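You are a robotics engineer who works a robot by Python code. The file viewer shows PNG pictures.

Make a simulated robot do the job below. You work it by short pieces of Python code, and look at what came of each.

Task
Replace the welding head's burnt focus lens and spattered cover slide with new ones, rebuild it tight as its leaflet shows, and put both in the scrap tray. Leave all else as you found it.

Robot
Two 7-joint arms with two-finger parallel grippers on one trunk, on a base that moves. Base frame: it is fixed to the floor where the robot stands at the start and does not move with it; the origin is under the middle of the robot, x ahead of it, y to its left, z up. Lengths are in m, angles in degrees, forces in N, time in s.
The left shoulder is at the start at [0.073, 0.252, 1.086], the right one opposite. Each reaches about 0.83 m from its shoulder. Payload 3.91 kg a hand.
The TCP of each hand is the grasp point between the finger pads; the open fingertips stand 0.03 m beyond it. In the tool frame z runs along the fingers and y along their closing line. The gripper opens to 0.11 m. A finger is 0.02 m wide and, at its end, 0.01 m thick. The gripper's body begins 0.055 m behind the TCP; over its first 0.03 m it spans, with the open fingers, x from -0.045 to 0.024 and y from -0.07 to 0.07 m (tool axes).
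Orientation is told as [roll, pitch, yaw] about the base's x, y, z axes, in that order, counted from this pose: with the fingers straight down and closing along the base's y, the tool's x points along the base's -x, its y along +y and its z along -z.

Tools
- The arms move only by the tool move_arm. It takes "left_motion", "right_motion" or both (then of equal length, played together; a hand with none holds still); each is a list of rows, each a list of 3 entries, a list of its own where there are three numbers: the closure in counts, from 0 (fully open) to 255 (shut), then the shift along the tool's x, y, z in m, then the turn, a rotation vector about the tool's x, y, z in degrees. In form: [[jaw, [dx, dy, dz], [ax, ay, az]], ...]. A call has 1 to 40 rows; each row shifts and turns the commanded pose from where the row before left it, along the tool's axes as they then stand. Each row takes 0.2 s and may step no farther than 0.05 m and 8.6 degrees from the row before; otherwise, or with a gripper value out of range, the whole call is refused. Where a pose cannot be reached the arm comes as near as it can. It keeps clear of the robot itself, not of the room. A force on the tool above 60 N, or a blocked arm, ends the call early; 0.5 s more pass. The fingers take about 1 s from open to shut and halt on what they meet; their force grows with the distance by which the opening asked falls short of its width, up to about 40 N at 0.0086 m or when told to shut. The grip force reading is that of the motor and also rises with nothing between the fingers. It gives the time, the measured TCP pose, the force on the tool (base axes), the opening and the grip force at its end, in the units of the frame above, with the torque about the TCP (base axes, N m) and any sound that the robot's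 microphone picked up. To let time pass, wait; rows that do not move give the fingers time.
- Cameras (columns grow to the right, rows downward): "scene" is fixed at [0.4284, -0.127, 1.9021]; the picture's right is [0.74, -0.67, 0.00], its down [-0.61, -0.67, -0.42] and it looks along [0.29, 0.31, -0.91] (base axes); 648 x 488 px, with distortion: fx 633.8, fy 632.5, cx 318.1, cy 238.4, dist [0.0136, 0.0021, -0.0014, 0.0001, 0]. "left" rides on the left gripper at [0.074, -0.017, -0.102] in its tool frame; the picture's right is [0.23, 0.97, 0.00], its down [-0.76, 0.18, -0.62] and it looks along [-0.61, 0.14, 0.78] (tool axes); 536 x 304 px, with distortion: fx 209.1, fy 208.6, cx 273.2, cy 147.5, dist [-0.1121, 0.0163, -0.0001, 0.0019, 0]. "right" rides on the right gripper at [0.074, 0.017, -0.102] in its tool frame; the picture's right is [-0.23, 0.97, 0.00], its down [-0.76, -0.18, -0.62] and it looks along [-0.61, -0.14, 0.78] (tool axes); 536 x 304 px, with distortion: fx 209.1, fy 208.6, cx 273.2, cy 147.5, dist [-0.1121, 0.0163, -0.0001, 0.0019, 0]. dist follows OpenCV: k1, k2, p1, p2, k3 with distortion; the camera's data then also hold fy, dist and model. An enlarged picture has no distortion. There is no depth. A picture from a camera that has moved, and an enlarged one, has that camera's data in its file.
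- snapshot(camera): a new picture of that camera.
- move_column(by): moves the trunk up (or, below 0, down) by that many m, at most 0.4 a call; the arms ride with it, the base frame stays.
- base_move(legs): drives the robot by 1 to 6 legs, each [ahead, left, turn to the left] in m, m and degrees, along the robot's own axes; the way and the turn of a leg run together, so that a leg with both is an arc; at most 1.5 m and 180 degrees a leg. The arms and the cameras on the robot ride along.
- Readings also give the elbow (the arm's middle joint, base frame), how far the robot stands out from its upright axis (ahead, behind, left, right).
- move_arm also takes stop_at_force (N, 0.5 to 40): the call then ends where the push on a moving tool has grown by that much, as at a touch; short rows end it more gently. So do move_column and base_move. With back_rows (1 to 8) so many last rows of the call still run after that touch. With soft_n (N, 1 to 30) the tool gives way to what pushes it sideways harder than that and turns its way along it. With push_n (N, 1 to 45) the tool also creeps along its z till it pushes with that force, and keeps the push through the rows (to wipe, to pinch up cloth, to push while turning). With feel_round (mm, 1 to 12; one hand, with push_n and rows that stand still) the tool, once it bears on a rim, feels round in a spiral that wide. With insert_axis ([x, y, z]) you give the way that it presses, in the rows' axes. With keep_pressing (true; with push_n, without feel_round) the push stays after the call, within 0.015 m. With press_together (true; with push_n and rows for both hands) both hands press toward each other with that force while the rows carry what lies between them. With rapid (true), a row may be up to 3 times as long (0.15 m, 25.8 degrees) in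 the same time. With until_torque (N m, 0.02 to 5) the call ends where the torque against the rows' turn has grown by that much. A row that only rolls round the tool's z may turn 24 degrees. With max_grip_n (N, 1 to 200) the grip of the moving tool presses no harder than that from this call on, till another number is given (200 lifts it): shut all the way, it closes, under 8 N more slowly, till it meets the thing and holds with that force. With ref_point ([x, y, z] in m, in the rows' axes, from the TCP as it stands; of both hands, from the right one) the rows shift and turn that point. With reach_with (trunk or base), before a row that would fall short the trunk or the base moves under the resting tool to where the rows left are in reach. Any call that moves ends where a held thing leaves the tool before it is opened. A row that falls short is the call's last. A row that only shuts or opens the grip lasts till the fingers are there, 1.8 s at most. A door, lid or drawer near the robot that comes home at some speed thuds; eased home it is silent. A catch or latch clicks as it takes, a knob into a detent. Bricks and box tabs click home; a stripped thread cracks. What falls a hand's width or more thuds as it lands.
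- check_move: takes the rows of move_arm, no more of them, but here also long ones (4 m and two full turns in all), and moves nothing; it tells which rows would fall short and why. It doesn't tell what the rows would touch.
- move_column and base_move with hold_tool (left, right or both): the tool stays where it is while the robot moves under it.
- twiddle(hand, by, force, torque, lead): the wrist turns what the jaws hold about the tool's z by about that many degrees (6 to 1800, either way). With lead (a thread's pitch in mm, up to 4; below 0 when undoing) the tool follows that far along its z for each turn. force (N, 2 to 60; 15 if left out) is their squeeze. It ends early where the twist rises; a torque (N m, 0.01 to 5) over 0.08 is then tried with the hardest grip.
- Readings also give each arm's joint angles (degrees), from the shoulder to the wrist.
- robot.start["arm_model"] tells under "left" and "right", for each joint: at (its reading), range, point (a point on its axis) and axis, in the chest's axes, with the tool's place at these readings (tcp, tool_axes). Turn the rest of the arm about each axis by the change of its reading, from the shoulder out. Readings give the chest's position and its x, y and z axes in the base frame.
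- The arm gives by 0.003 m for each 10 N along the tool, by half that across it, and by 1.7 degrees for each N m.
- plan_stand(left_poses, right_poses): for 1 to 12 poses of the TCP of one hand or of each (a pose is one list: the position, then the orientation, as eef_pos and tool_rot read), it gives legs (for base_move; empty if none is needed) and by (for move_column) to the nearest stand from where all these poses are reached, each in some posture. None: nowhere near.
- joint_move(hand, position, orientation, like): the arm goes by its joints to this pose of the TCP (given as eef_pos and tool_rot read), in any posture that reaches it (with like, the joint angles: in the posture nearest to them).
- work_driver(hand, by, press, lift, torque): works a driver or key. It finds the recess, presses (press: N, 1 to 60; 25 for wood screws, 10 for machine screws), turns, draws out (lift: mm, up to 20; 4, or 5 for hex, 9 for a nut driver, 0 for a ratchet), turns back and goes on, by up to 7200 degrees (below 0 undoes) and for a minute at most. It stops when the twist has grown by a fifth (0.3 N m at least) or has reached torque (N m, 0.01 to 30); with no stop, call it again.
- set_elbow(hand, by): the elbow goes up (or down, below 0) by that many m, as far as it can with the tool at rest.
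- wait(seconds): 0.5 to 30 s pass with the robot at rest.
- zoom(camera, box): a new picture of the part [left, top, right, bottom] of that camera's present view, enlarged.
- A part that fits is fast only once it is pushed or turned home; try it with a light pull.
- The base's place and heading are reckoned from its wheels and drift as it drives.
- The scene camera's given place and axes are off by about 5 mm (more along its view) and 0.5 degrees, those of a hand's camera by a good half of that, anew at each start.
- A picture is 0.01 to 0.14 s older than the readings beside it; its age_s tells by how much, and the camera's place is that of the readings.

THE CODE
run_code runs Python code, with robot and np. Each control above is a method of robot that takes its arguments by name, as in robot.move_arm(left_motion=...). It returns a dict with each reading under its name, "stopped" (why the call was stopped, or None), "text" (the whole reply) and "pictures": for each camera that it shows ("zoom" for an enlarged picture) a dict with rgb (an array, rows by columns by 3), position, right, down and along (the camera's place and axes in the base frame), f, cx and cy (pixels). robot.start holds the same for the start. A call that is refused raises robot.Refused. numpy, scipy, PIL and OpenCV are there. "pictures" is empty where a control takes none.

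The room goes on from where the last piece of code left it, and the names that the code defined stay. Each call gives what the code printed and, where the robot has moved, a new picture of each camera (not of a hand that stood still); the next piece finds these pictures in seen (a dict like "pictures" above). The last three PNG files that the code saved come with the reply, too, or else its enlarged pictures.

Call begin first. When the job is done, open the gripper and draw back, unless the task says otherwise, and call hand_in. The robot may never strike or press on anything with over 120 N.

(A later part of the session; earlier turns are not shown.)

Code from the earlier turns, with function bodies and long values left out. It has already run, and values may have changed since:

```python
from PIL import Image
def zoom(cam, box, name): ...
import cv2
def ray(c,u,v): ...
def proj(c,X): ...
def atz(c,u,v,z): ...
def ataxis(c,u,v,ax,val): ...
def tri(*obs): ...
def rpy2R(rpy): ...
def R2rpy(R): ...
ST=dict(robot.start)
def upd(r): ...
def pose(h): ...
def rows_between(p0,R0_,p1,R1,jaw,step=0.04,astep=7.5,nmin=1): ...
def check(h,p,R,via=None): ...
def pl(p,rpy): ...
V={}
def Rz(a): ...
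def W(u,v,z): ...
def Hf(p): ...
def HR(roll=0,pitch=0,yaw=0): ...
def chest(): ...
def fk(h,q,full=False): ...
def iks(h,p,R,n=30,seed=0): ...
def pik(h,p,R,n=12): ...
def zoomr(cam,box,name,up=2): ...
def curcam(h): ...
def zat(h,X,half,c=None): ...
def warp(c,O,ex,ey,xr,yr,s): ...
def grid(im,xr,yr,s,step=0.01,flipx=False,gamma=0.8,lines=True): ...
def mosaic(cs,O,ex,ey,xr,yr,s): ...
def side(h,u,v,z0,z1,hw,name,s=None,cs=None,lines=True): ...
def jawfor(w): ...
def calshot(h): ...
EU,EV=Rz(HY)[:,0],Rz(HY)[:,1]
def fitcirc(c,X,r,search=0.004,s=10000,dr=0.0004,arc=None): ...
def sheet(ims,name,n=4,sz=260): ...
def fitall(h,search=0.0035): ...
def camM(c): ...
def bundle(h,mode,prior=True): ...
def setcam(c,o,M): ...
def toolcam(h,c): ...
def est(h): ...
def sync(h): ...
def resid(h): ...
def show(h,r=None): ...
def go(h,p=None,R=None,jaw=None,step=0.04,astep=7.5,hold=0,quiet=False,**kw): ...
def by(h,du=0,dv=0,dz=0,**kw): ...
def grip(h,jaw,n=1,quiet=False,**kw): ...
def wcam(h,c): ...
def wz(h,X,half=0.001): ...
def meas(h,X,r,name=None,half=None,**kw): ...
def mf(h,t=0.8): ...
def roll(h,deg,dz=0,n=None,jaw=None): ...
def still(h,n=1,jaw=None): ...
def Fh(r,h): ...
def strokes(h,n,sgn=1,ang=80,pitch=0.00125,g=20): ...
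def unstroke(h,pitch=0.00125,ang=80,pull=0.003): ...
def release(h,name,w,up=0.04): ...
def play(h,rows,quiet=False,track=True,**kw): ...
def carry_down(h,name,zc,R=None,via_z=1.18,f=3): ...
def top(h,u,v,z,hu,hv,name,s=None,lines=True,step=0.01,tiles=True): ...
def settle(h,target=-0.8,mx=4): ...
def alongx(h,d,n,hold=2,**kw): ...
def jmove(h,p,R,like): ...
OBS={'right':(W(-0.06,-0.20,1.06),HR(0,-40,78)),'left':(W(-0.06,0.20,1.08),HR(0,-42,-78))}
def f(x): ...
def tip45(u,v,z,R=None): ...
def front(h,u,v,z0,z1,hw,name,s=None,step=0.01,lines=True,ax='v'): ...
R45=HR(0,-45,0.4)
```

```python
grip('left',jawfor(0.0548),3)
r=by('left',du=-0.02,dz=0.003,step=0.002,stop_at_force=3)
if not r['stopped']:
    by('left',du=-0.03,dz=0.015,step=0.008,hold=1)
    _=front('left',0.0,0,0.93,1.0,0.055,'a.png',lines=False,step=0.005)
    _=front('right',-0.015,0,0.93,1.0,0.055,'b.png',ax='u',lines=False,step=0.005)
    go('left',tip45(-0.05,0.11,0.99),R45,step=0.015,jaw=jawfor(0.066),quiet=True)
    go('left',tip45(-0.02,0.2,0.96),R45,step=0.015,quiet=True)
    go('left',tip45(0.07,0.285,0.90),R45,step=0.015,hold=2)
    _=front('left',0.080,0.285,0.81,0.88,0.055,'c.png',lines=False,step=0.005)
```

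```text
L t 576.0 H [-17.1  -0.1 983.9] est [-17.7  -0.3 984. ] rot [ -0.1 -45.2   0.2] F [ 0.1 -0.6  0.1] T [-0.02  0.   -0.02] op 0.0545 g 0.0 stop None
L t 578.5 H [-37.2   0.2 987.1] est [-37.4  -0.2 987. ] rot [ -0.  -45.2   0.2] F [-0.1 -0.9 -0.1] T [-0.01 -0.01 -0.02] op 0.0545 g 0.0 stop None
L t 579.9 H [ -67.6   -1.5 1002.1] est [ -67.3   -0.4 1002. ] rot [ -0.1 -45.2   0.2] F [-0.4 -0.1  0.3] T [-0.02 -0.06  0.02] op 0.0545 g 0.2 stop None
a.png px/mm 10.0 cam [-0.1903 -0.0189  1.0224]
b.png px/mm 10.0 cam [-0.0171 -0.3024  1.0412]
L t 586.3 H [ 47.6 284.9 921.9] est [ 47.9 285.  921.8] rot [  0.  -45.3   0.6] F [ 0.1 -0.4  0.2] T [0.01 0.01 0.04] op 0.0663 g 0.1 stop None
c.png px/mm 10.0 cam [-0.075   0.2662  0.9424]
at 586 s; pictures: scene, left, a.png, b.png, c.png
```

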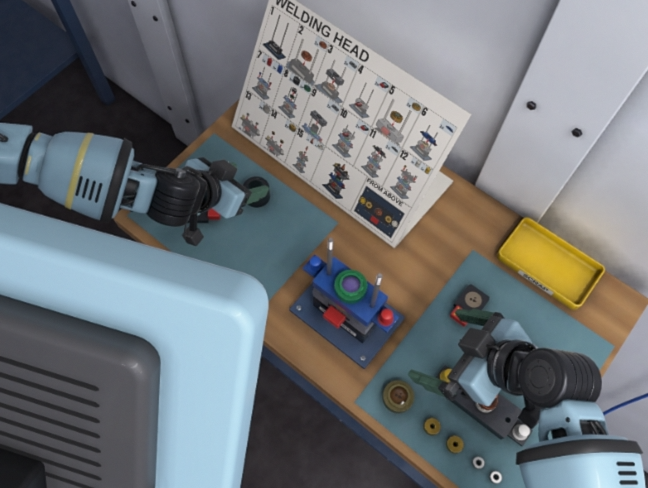

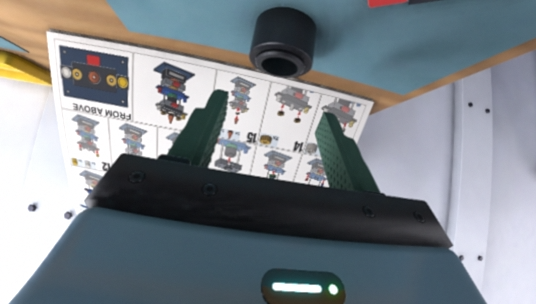

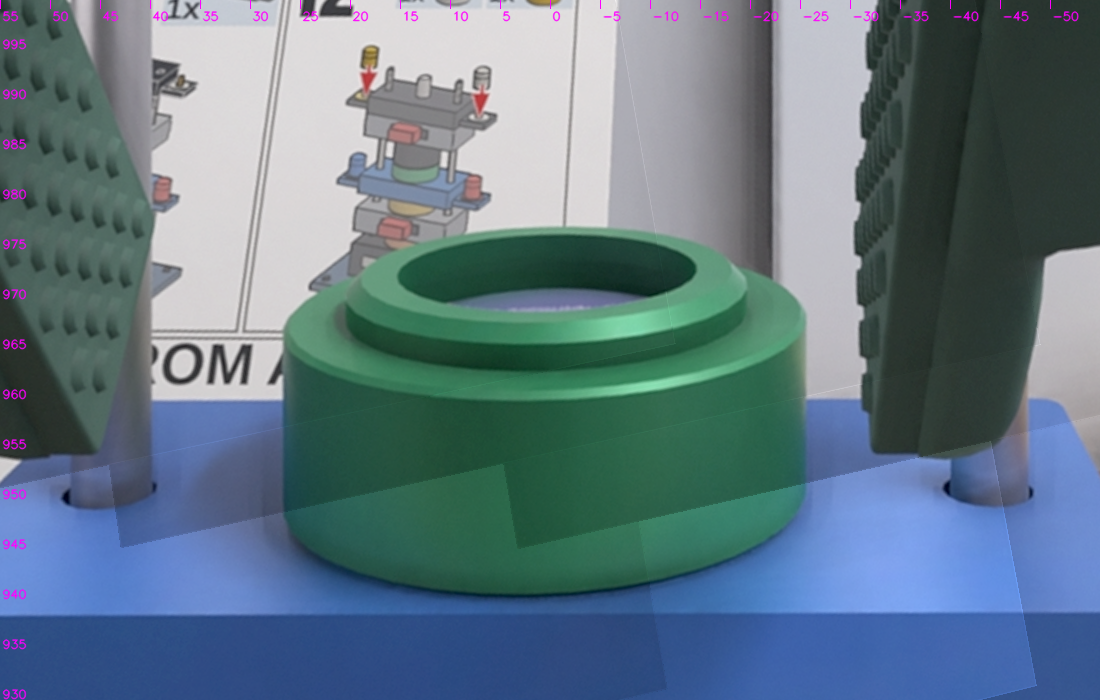

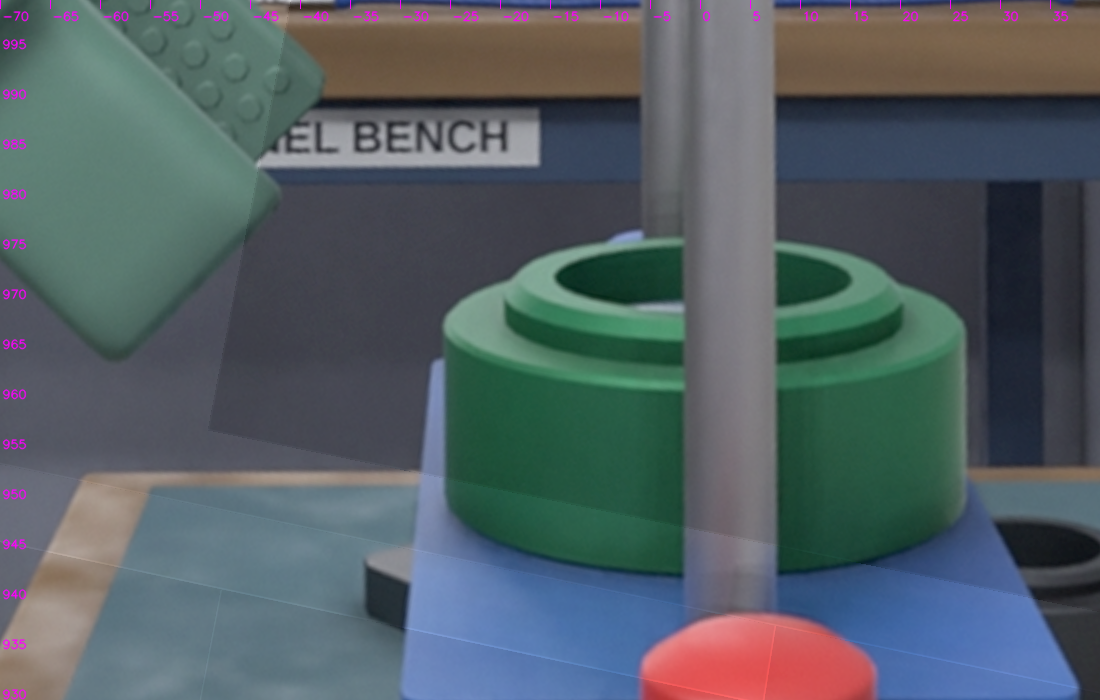

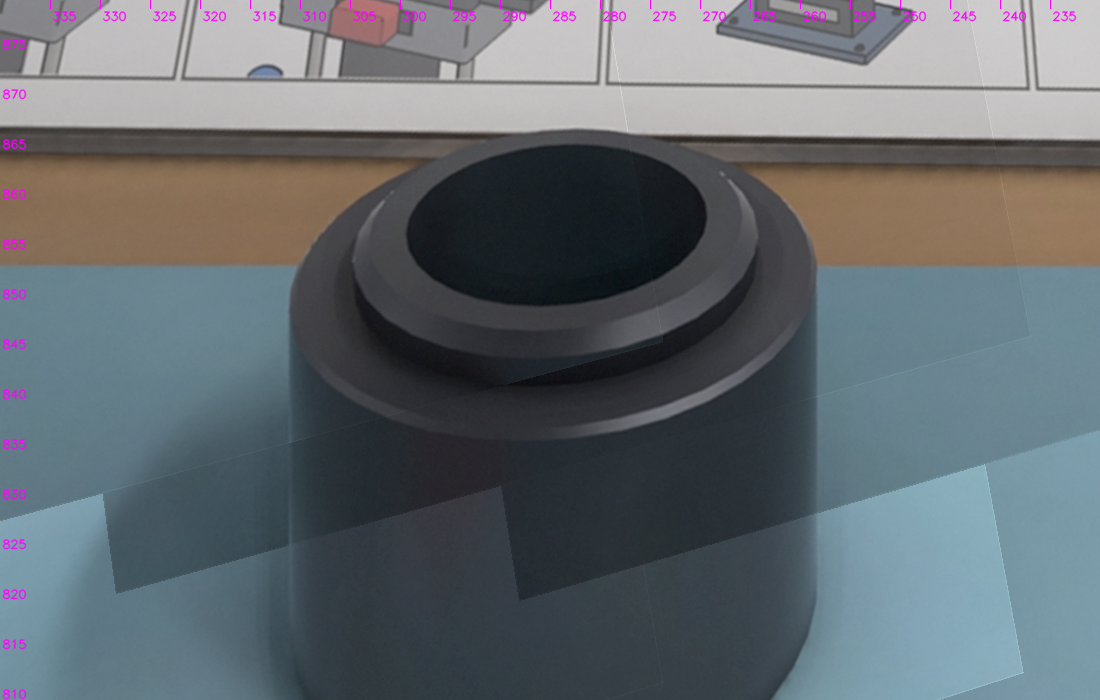

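```python
go('left',tip45(0.082,0.2845,0.865),R45,step=0.008,quiet=True)
r=go('left',tip45(0.084,0.2845,0.8335),R45,step=0.003,stop_at_force=3,hold=2)
_=front('left',0.080,0.285,0.81,0.88,0.055,'c.png',lines=False,step=0.005)
r=grip('left',255,2,max_grip_n=20)
if 0.049<r['left_opening']<0.053:
    by('left',dz=0.04,step=0.006,quiet=True)
    go('left',tip45(0.0,0.24,0.95),R45,step=0.015,quiet=True)
    go('left',tip45(-0.05,0.16,0.98),R45,step=0.015,quiet=True)
    go('left',tip45(-0.05,0.11,1.0),R45,step=0.015,quiet=True)
    go('left',tip45(-0.05,0.0,1.0),R45,step=0.015,quiet=True)
    go('left',tip45(-0.03,-0.0003,0.996),R45,step=0.005,hold=2); print(ST['left_joint angles'])
    _=front('left',0.0,0,0.945,1.02,0.055,'a.png',lines=False,step=0.005)
    _=front('right',-0.015,0,0.945,1.02,0.055,'b.png',ax='u',lines=False,step=0.005)
```

```text
L t 590.7 H [ 61.1 284.1 855.6] est [ 61.9 284.3 855.3] rot [ -0.3 -44.8   0.9] F [ 1.4 -0.3  0.5] T [ 0.03 -0.03  0.01] op 0.0663 g 0.1 stop None
c.png px/mm 10.0 cam [-0.061   0.2654  0.8761]
L t 592.1 H [ 61.1 284.3 855.7] est [ 61.9 284.3 855.3] rot [ -0.3 -44.8   0.9] F [-0.9  0.4 -0.5] T [-0.03  0.    0.01] op 0.0519 g 16.7 stop None
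L t 602.6 H [ -50.3   -1.2 1018.2] est [ -51.8   -0.7 1017.8] rot [  0.3 -45.    0.2] F [-0.3 -0.1 -0.5] T [-0.04  0.05 -0.04] op 0.0514 g 16.8 stop None
[113.7, 13.0, -100.8, 115.6, 45.1, -91.1, 106.0]
a.png px/mm 10.0 cam [-0.1746 -0.0195  1.0386]
b.png px/mm 10.0 cam [-0.0171 -0.3024  1.0412]
at 603 s; pictures: scene, left, c.png, a.png, b.png
```

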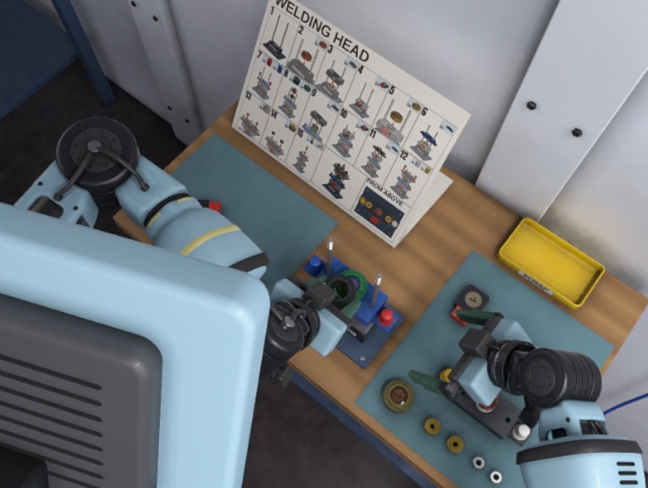

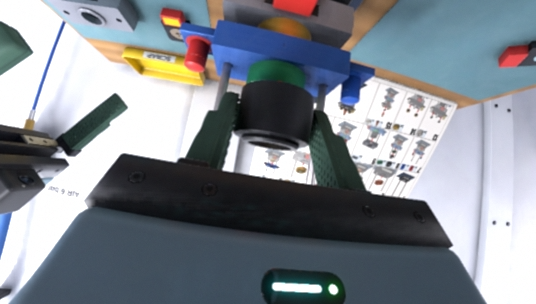

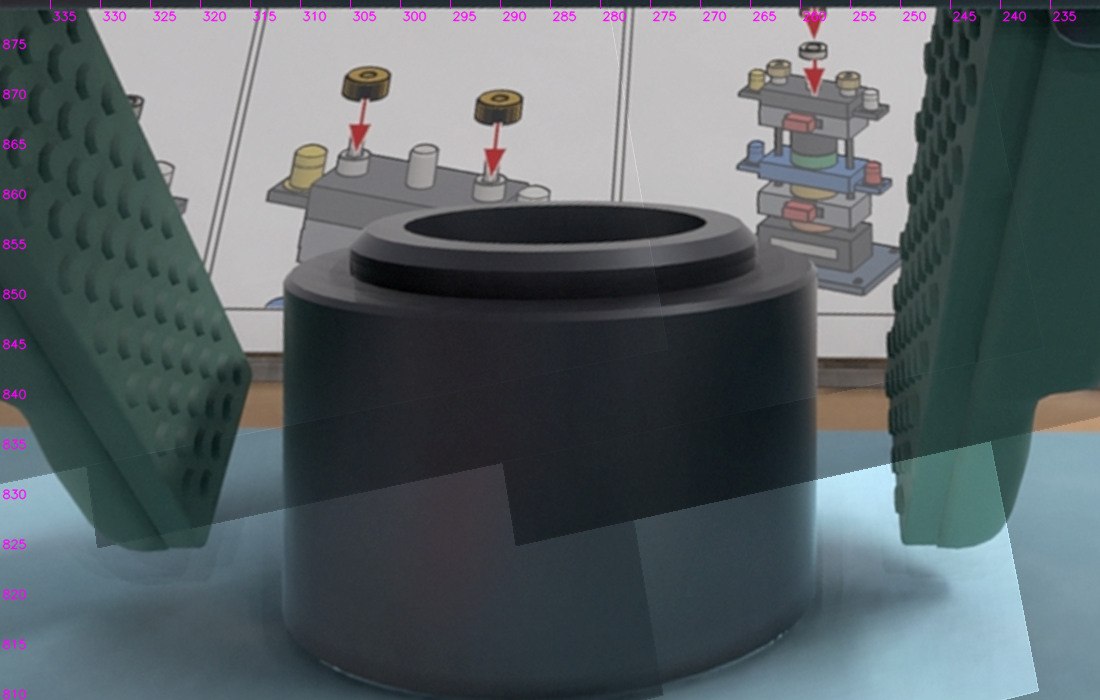

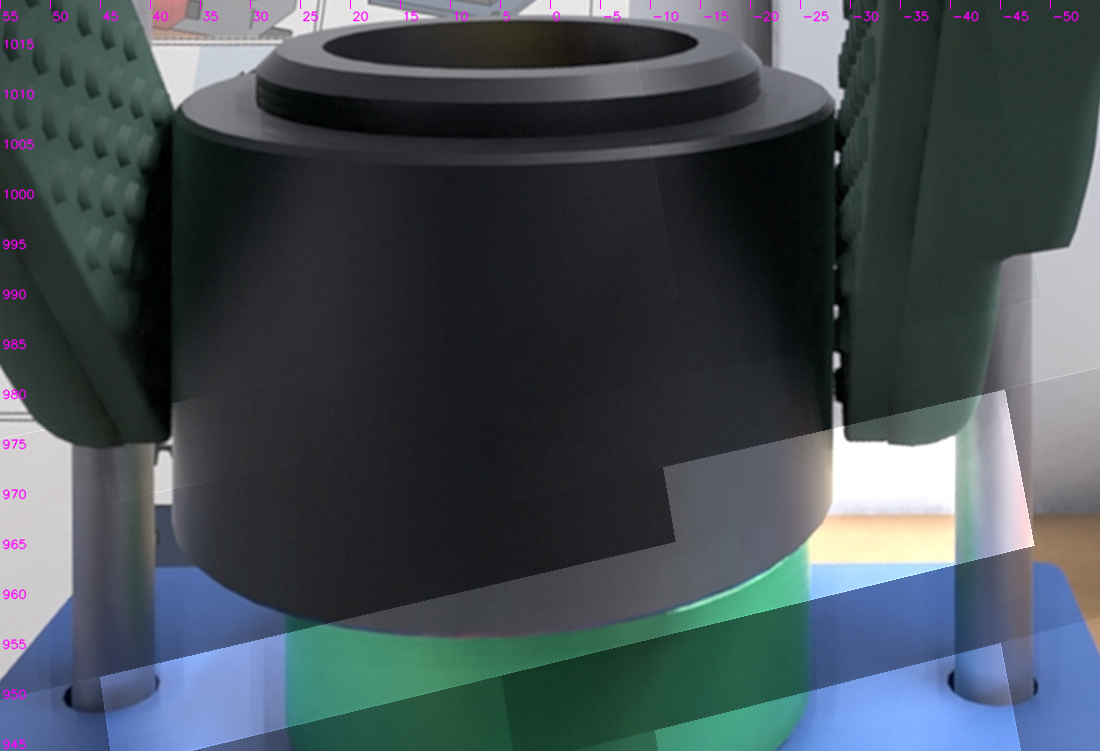

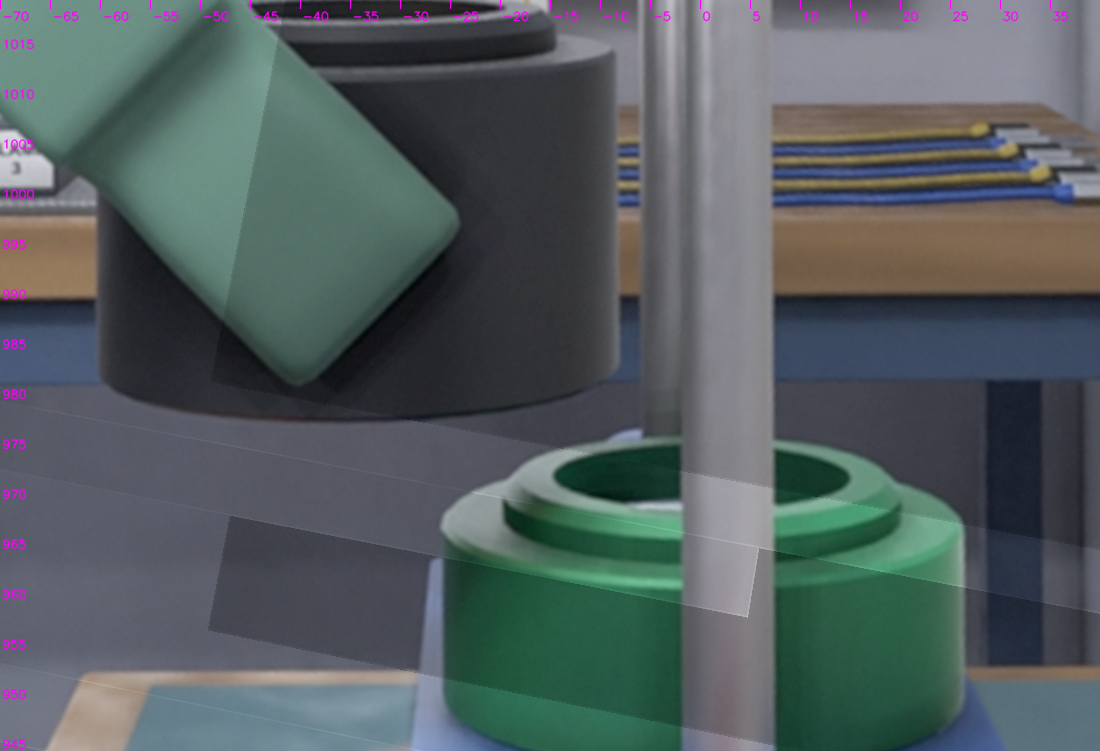

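```python
r=by('left',du=0.0343,dv=0.0005,dz=-0.006,step=0.003,stop_at_force=3,hold=2)
_=front('left',0.0,0,0.945,1.02,0.055,'a.png',lines=False,step=0.005)
_=front('right',-0.015,0,0.945,1.02,0.055,'b.png',ax='u',lines=False,step=0.005)
```

```text
L t 605.6 H [ -17.    -0.5 1012. ] est [ -17.3   -0.4 1011.7] rot [  0.3 -45.    0.2] F [-1.  -1.2 -1.7] T [-0.    0.05 -0.05] op 0.0514 g 16.7 stop None
a.png px/mm 10.0 cam [-0.1402 -0.0192  1.0325]
b.png px/mm 10.0 cam [-0.0171 -0.3024  1.0412]
at 606 s; pictures: scene, left, a.png, b.png
```

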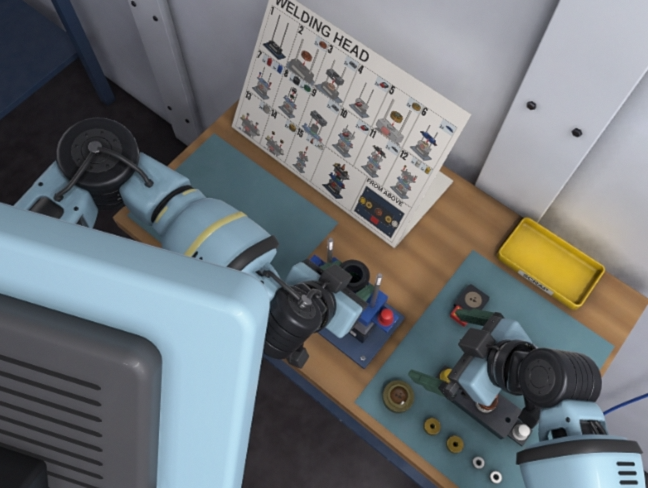

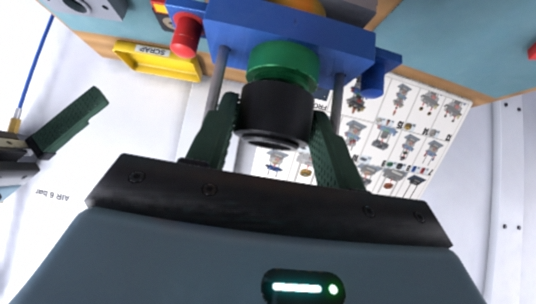

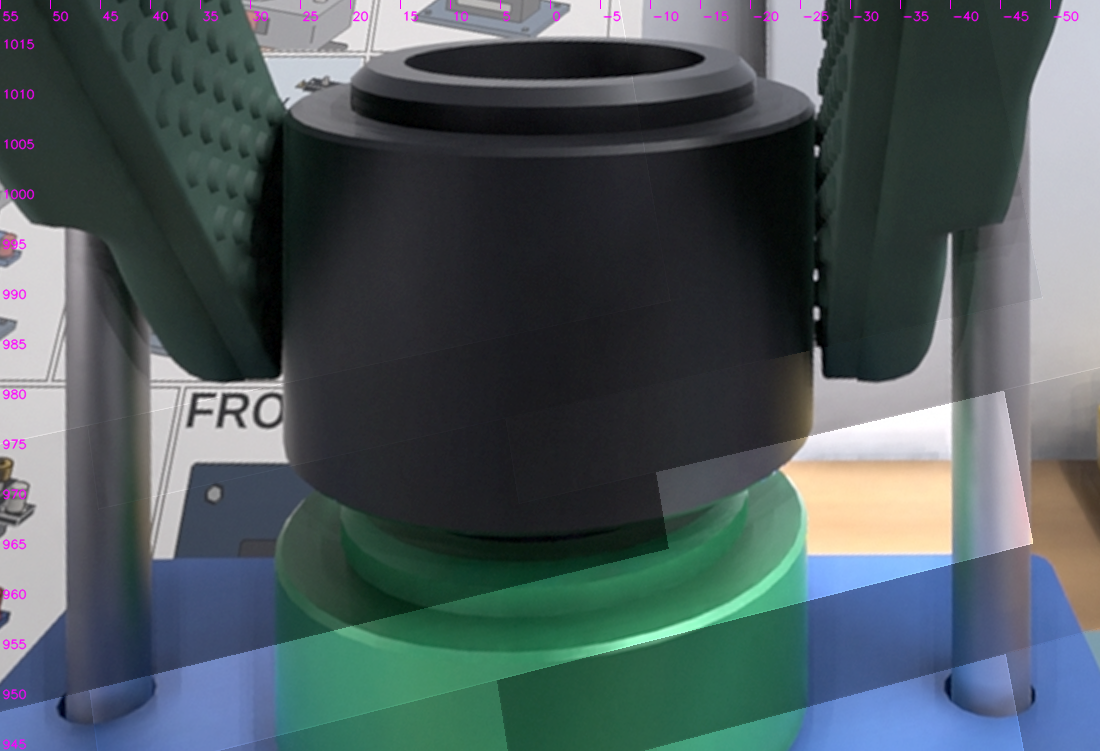

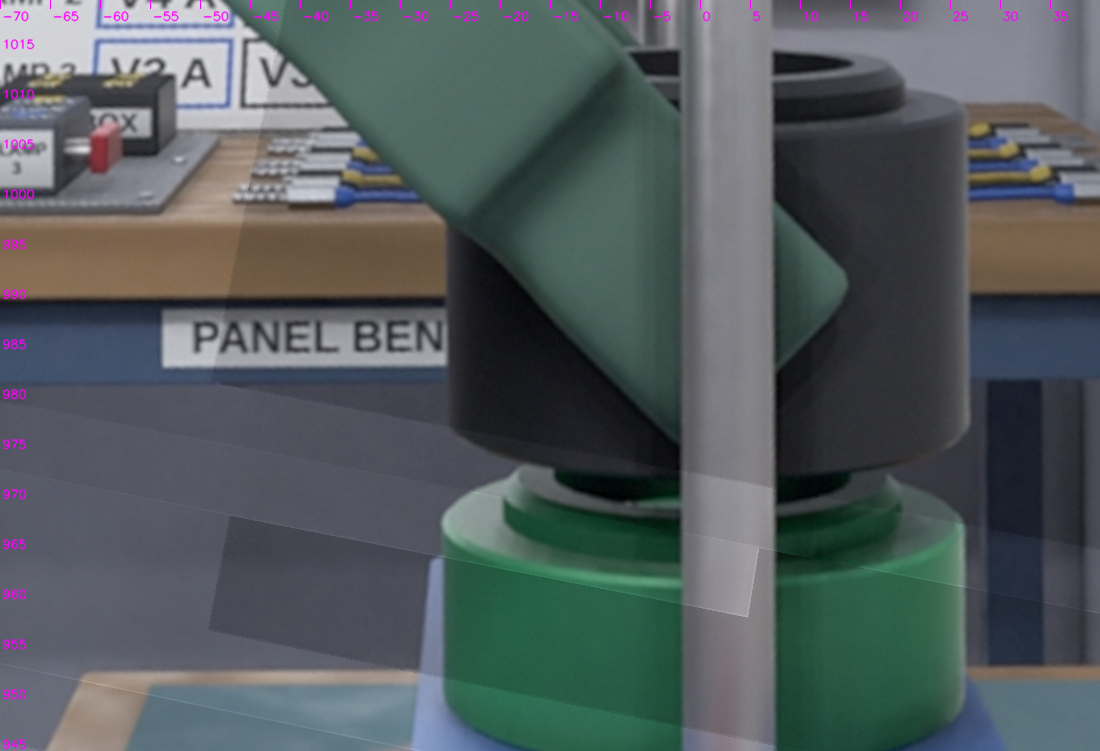

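```python
by('left',du=-0.0008,dv=0.0006,dz=-0.003,step=0.0015,quiet=True)
r=by('left',dz=-0.012,step=0.001,stop_at_force=4)
_=front('left',0.0,0,0.945,1.02,0.055,'a.png',lines=False,step=0.005)
_=front('right',-0.015,0,0.945,1.02,0.055,'b.png',ax='u',lines=False,step=0.005)
```

```text
L t 608.9 H [ -17.     0.2 1002.3] est [ -17.7    0.2 1002.3] rot [  0.1 -44.9   0.1] F [0.2 0.1 0.5] T [-0.   -0.01  0.01] op 0.0514 g 16.6 stop stopped in row 10 (left hand): the force on the tool changed by as much as was asked; the commanded pose now lies on the row's line, as far along as the tool got
a.png px/mm 10.0 cam [-0.1406 -0.0186  1.0231]
b.png px/mm 10.0 cam [-0.0171 -0.3024  1.0412]
at 609 s; pictures: scene, left, a.png, b.png
```

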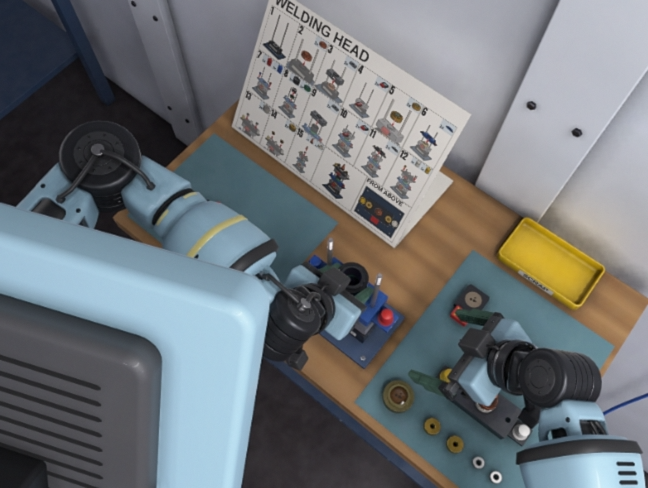

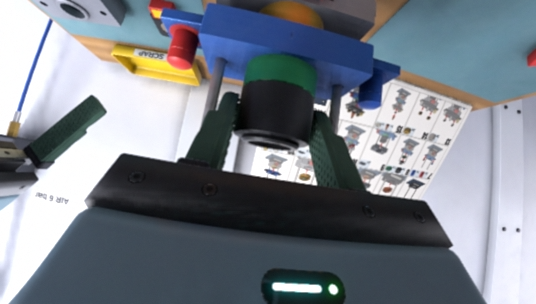

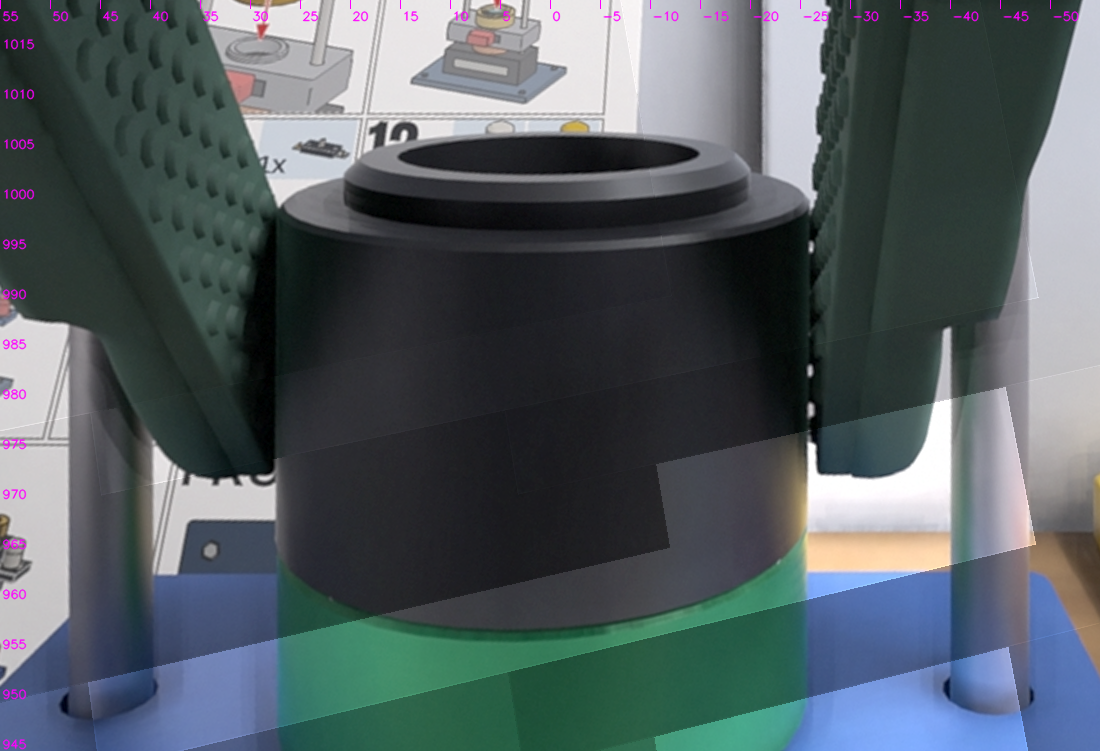

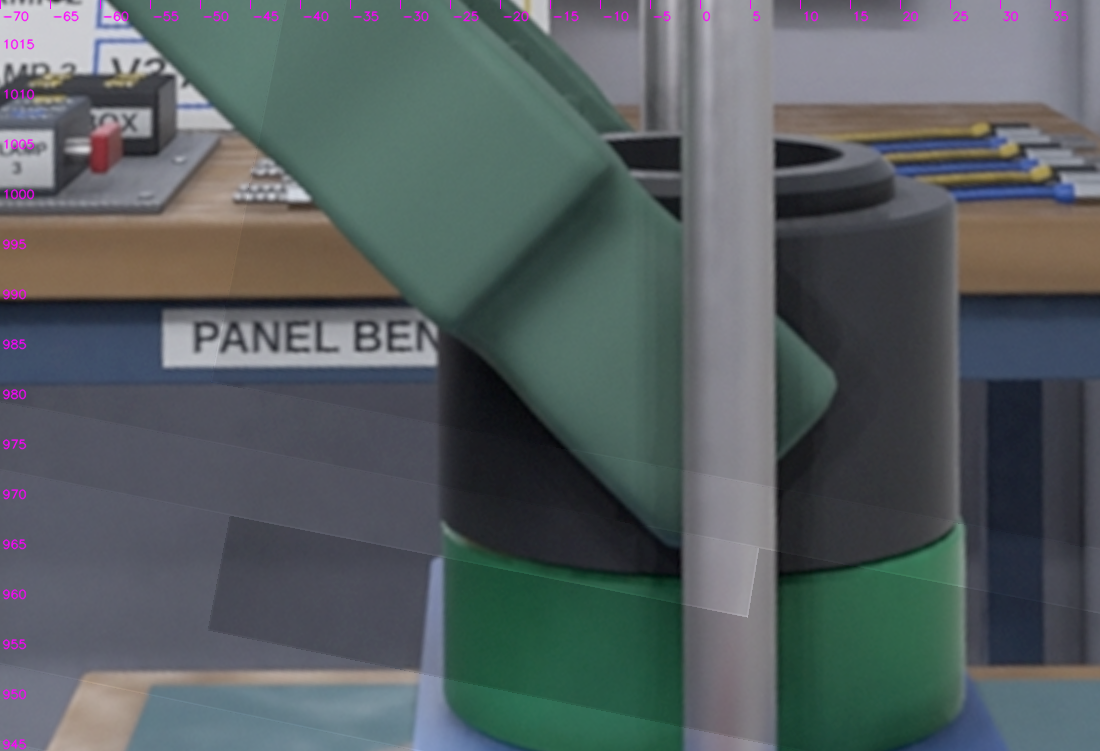

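```python
grip('left',jawfor(0.055),3)
r=by('left',du=-0.02,dz=0.002,step=0.002,stop_at_force=3)
if not r['stopped']:
    by('left',du=-0.035,dz=0.015,step=0.008,hold=1)
    _=front('left',0.0,0,0.945,1.02,0.055,'a.png',lines=False,step=0.005)
    _=front('right',-0.015,0,0.945,1.02,0.055,'b.png',ax='u',lines=False,step=0.005)
    go('left',tip45(-0.06,0.13,1.04),R45,step=0.02)
print('blk'); pik('right',W(0.125,-0.285,0.856),HR(0,0,90),6)
print('head'); pik('right',W(0,0.044,1.18),HR(0,0,90),6)
print('obs'); pik('left',W(-0.11,0.14,1.085),HR(0,-45,-55),6)
```

```text
L t 609.6 H [ -17.1    0.2 1002.3] est [ -17.7    0.2 1002.3] rot [  0.1 -44.9   0.1] F [0.  0.1 0.6] T [0.   0.02 0.02] op 0.0544 g 0.1 stop None
L t 612.2 H [ -37.2   -0.3 1004. ] est [ -37.6    0.1 1004.3] rot [  0.1 -44.9   0.1] F [-0.3 -0.4  0.5] T [ 0.02 -0.02  0.  ] op 0.0544 g 0.1 stop None
L t 613.5 H [ -71.2   -0.7 1018.2] est [ -72.3    0.1 1019.1] rot [  0.1 -44.9   0.3] F [-0.3 -0.1  0.5] T [-0.01  0.02 -0.01] op 0.0544 g 0.0 stop None
a.png px/mm 10.0 cam [-0.1952 -0.0186  1.0399]
b.png px/mm 10.0 cam [-0.0171 -0.3024  1.0412]
L t 615.4 H [ -81.8  130.1 1063.5] est [ -81.5  129.8 1062.4] rot [  0.1 -45.    0.1] F [-0.3  0.2  0.5] T [-0.01  0.01 -0.01] op 0.0544 g 0.0 stop None
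blk
  mg 37 [ 97.  22. -92.  39. -93.  76. 108.] elbow(H) [-0.1683 -0.3467  1.1203]
  mg 8 [  99.  -15.   99.   39.  -93.  -74. -114.] elbow(H) [-0.1578 -0.1925  1.1278]
  mg 8 [  94.  -15.   84.   39.  -79.  -79. -114.] elbow(H) [-0.1626 -0.192   1.1082]
head
  mg 20 [ 137.   -3. -103.   57.  -60.   93.  149.] elbow(H) [-0.1819 -0.2035  1.3379]
obs
  mg 8 [-21. 129.  39. 136.  78. -22.  34.] elbow(H) [-0.317   0.4986  1.3482]
  mg 8 [ 108.   62.  -82.  136. -103.   52. -157.] elbow(H) [-0.3036  0.5345  1.1923]
at 615 s; pictures: scene, left, a.png, b.png
```

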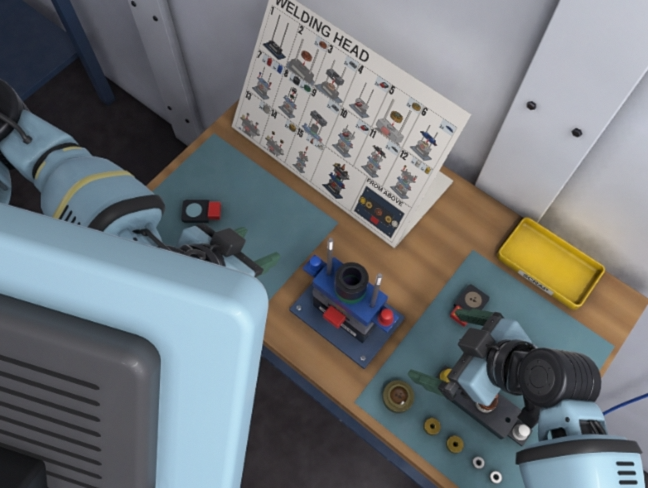

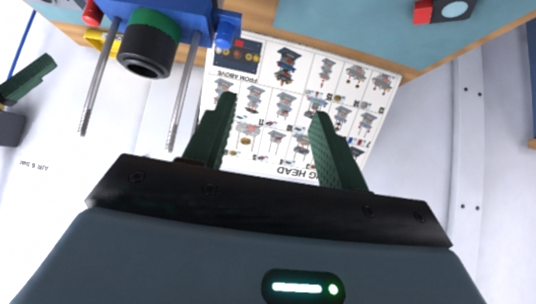

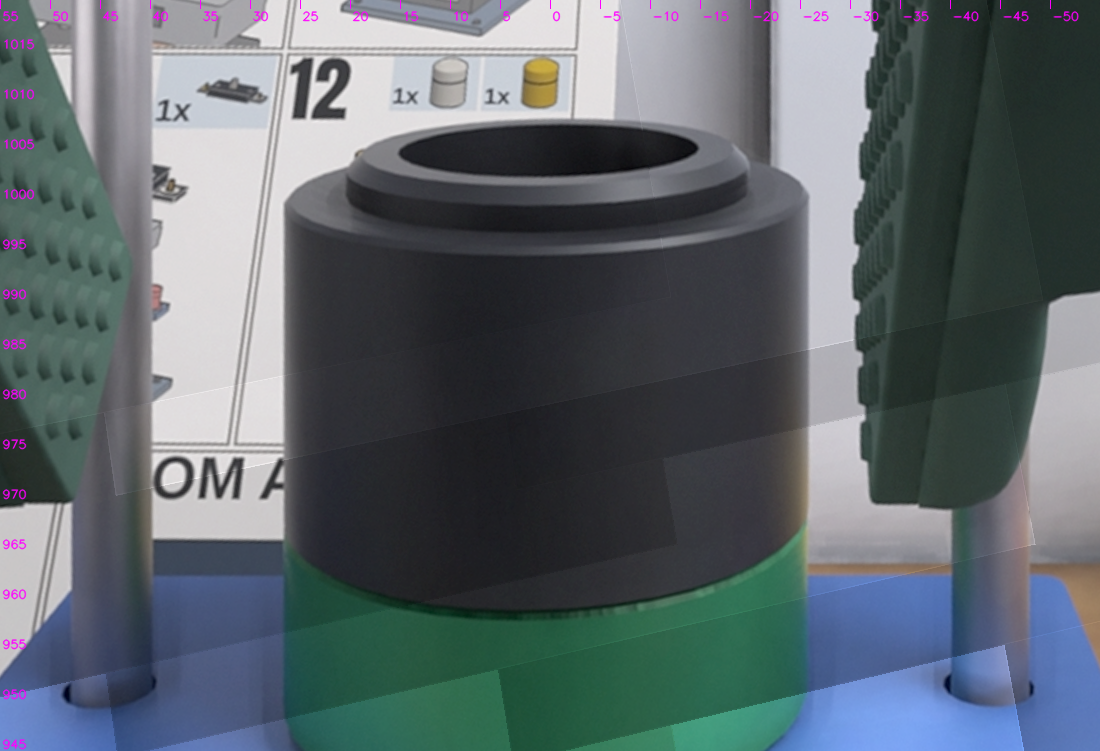

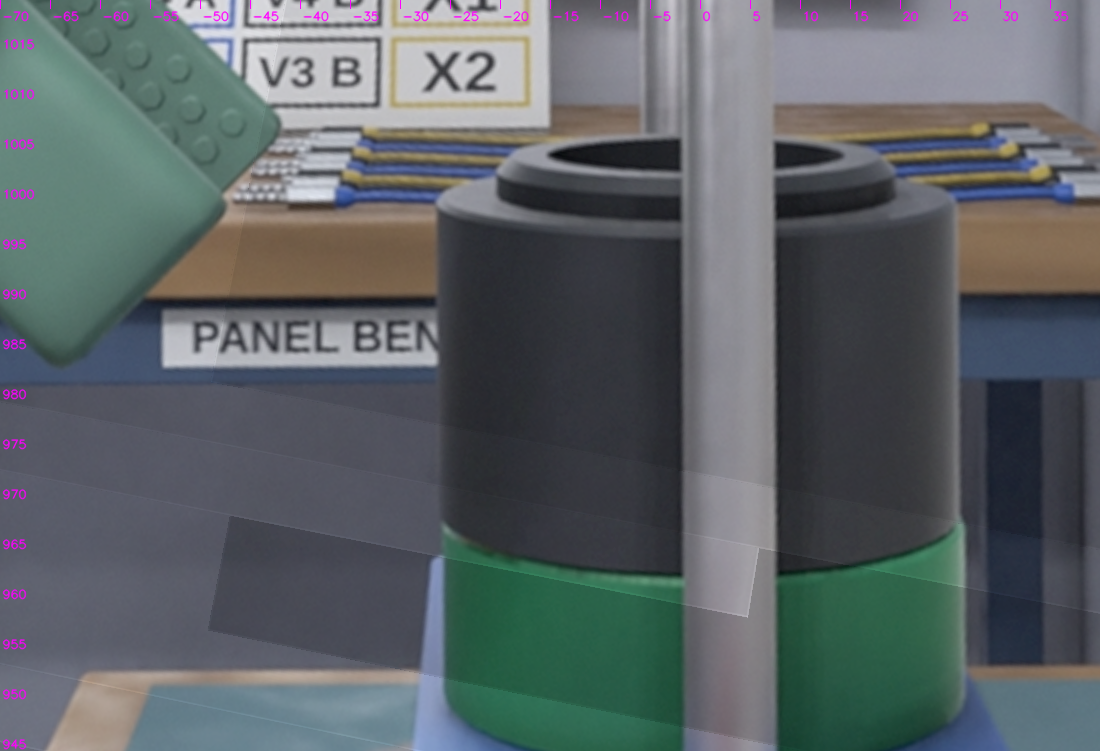

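```python
OBS['left']=(W(-0.10,0.16,1.085),HR(0,-48,-58))
print(check('left',*OBS['left']))
go('left',*OBS['left'],jaw=0,step=0.02,astep=5,hold=1); print(ST['left_joint angles'])
go('right',W(0.03,-0.24,1.06),HR(0,0,90),jaw=jawfor(0.070),step=0.02,astep=5); print(ST['right_joint angles'])
print(check('right',W(0.125,-0.285,0.856),HR(0,0,90)))
go('right',W(0.124,-0.285,0.99),HR(0,0,90),step=0.02,quiet=True)
go('right',W(0.124,-0.285,0.93),HR(0,0,90),step=0.015,hold=2); print(ST['right_joint angles'])
V['blk3']=top('right',0.124,-0.285,0.8487,0.04,0.065,'a.png')
```

```text
every row is in reach
L t 618.4 H [ -99.5  160.5 1085.5] est [ -99.7  160.  1085.1] rot [ -0.3 -48.2 -57.5] F [ 0.2 -0.2 -0.1] T [-0.   -0.02 -0.03] op 0.1098 g 0.0 stop None
[125.8, 66.8, -104.0, 133.7, 85.1, -38.4, 12.9]
R t 621.1 H [  31.6 -239.7 1059.6] est [  30.4 -240.  1060.1] rot [ 0.2  0.1 89.9] F [ 1.   0.1 -0.8] T [-0.    0.04  0.  ] op 0.0699 g 0.0 stop None
[120.6, 39.2, -96.0, 84.8, 97.9, -91.3, -44.3]
every row is in reach
R t 624.2 H [ 124.3 -285.   928.7] est [ 124.2 -284.8  929.8] rot [ 0.2  0.1 89.9] F [ 0.4 -0.4  0.3] T [ 0.05 -0.02  0.03] op 0.0699 g 0.1 stop None
[106.2, 26.2, -97.1, 47.9, 93.3, -81.0, -67.9]
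a.png px/mm 7.6923076923076925
at 624 s; pictures: scene, right, left, a.png
```

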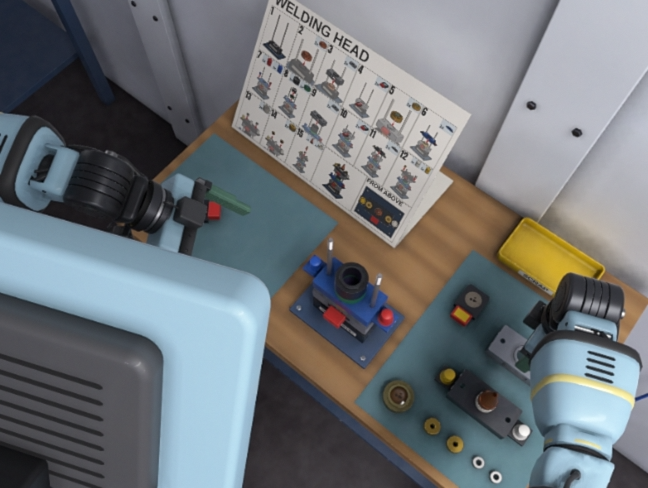

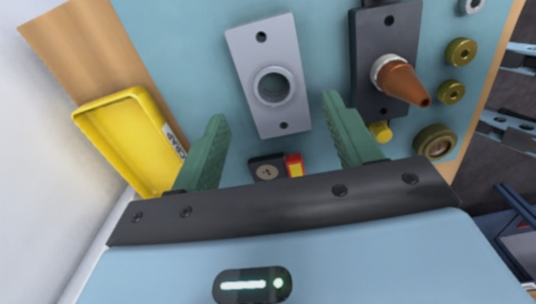

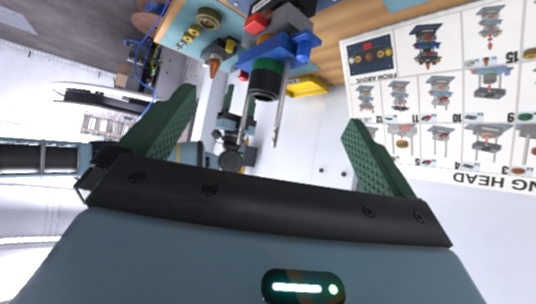

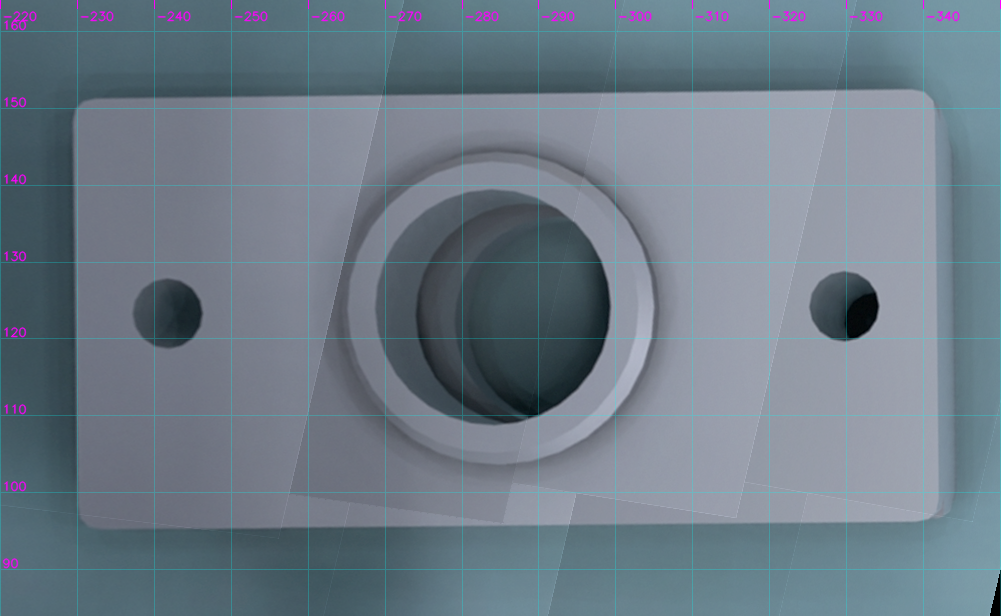

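```python
RB=HR(0,0,90.6)
go('right',W(0.1238,-0.2857,0.89),RB,step=0.008,quiet=True)
r=go('right',W(0.1238,-0.2857,0.8565),RB,step=0.003,stop_at_force=4)
r=grip('right',255,2,max_grip_n=30)
def tmeas(h,x,y,z,r,name=None,search=0.003,dr=0.0003):
    """circle on the plane tool-z=z; returns centre in the tool frame"""
    global EU,EV
    c=toolcam(h,curcam(h)); zc=toolcam(h,zat(h,[x,y,z],r*1.5,c))
    sv=(EU,EV); EU,EV=np.array([-1.,0,0]),np.array([0,1.,0])
    try: X,rr,o=fitcirc(zc,np.array([x,y,z]),r,search=search,dr=dr)
    finally: EU,EV=sv
    if name: Image.fromarray(cv2.resize(o,(400,400))).save(name)
    print('tool-frame circle',np.round(X*1000,2),'r',round(rr*1000,2)); return X,rr
if 0.054<r['right_opening']<0.058:
    by('right',dz=0.03,step=0.005,hold=1)
    HB,_=tmeas('right',0.044,0,0.0078,0.0045,'a.png')
    HC,_=tmeas('right',0.0,0,0.0033,0.015,'b.png')
```

```text
R t 629.1 H [ 124.4 -285.8  856.3] est [ 124.  -285.5  856.3] rot [ 0.   0.3 90.3] F [ 0.3 -0.3  0.7] T [ 0.01  0.01 -0.02] op 0.0699 g 0.1 stop None
R t 630.5 H [ 124.7 -285.5  855.9] est [ 124.  -285.5  856.3] rot [ 0.   0.3 90.4] F [-0.7  0.3  0.1] T [ 0.03 -0.06  0.  ] op 0.0561 g 28.2 stop None
R t 632.0 H [ 124.4 -286.6  886.4] est [ 124.  -285.7  886.3] rot [ 0.   0.3 90.4] F [ 0.4 -0.2 -2.9] T [ 0.03 -0.01  0.  ] op 0.0561 g 27.6 stop None
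tool-frame circle [43.   -0.17  7.8 ] r 4.55
tool-frame circle [-0.8  -0.05  3.3 ] r 14.9
at 632 s; pictures: scene, right, a.png, b.png
```

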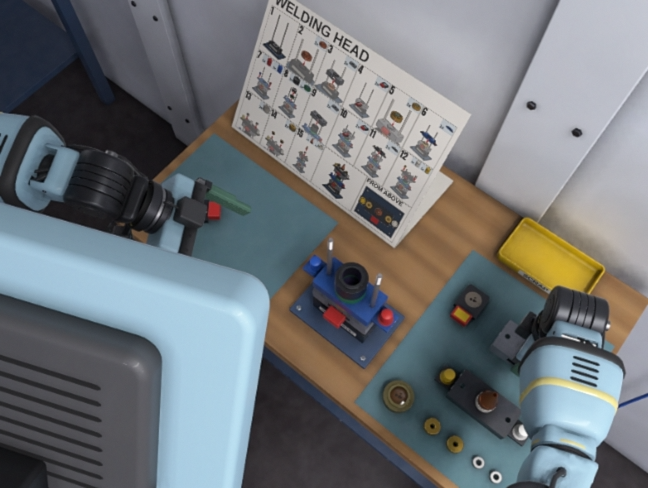

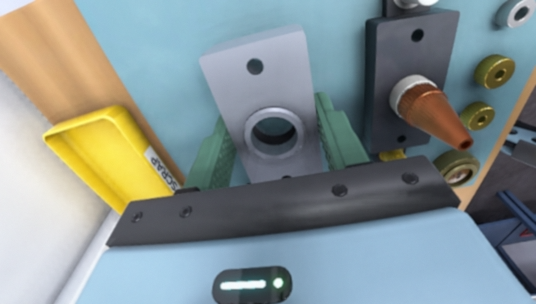

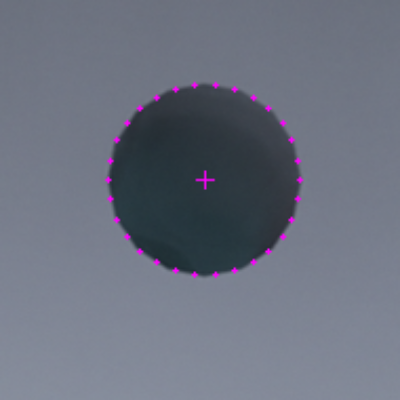

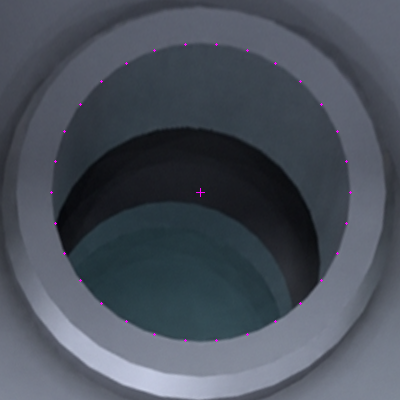

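```python
go('right',W(0.11,-0.27,1.0),RB,step=0.02,quiet=True)
go('right',W(0.07,-0.18,1.135),RB,step=0.02,quiet=True)
go('right',W(0.062,-0.03,1.135),RB,step=0.02,quiet=True)
go('right',W(0.062,0.0,1.13),RB,step=0.01,hold=2); print(ST['right_joint angles'])
RR_,_,_=meas('right',W(-0.001,-0.0445,1.080),0.0029,'a.png',search=0.003,dr=0.0001)
RL_,_,_=meas('right',W(-0.0015,0.0435,1.080),0.0029,'b.png',search=0.003,dr=0.0001)
```

```text
R t 640.0 H [  62.7    0.9 1129.6] est [  62.     0.1 1130.1] rot [ 0.2  0.  90.9] F [ 0.3 -0.7 -2.1] T [0.03 0.01 0.02] op 0.0561 g 27.5 stop None
[125.7, -1.6, -94.2, 47.3, 104.3, -96.9, -41.4]
circle at H [  -0.02  -45.13 1080.  ] r 2.95 rel. TCP [-62.   -45.22 -50.07]
circle at H [  -0.4   40.5 1080. ] r 2.7 rel. TCP [-62.38  40.41 -50.07]
at 640 s; pictures: scene, right, a.png, b.png
```

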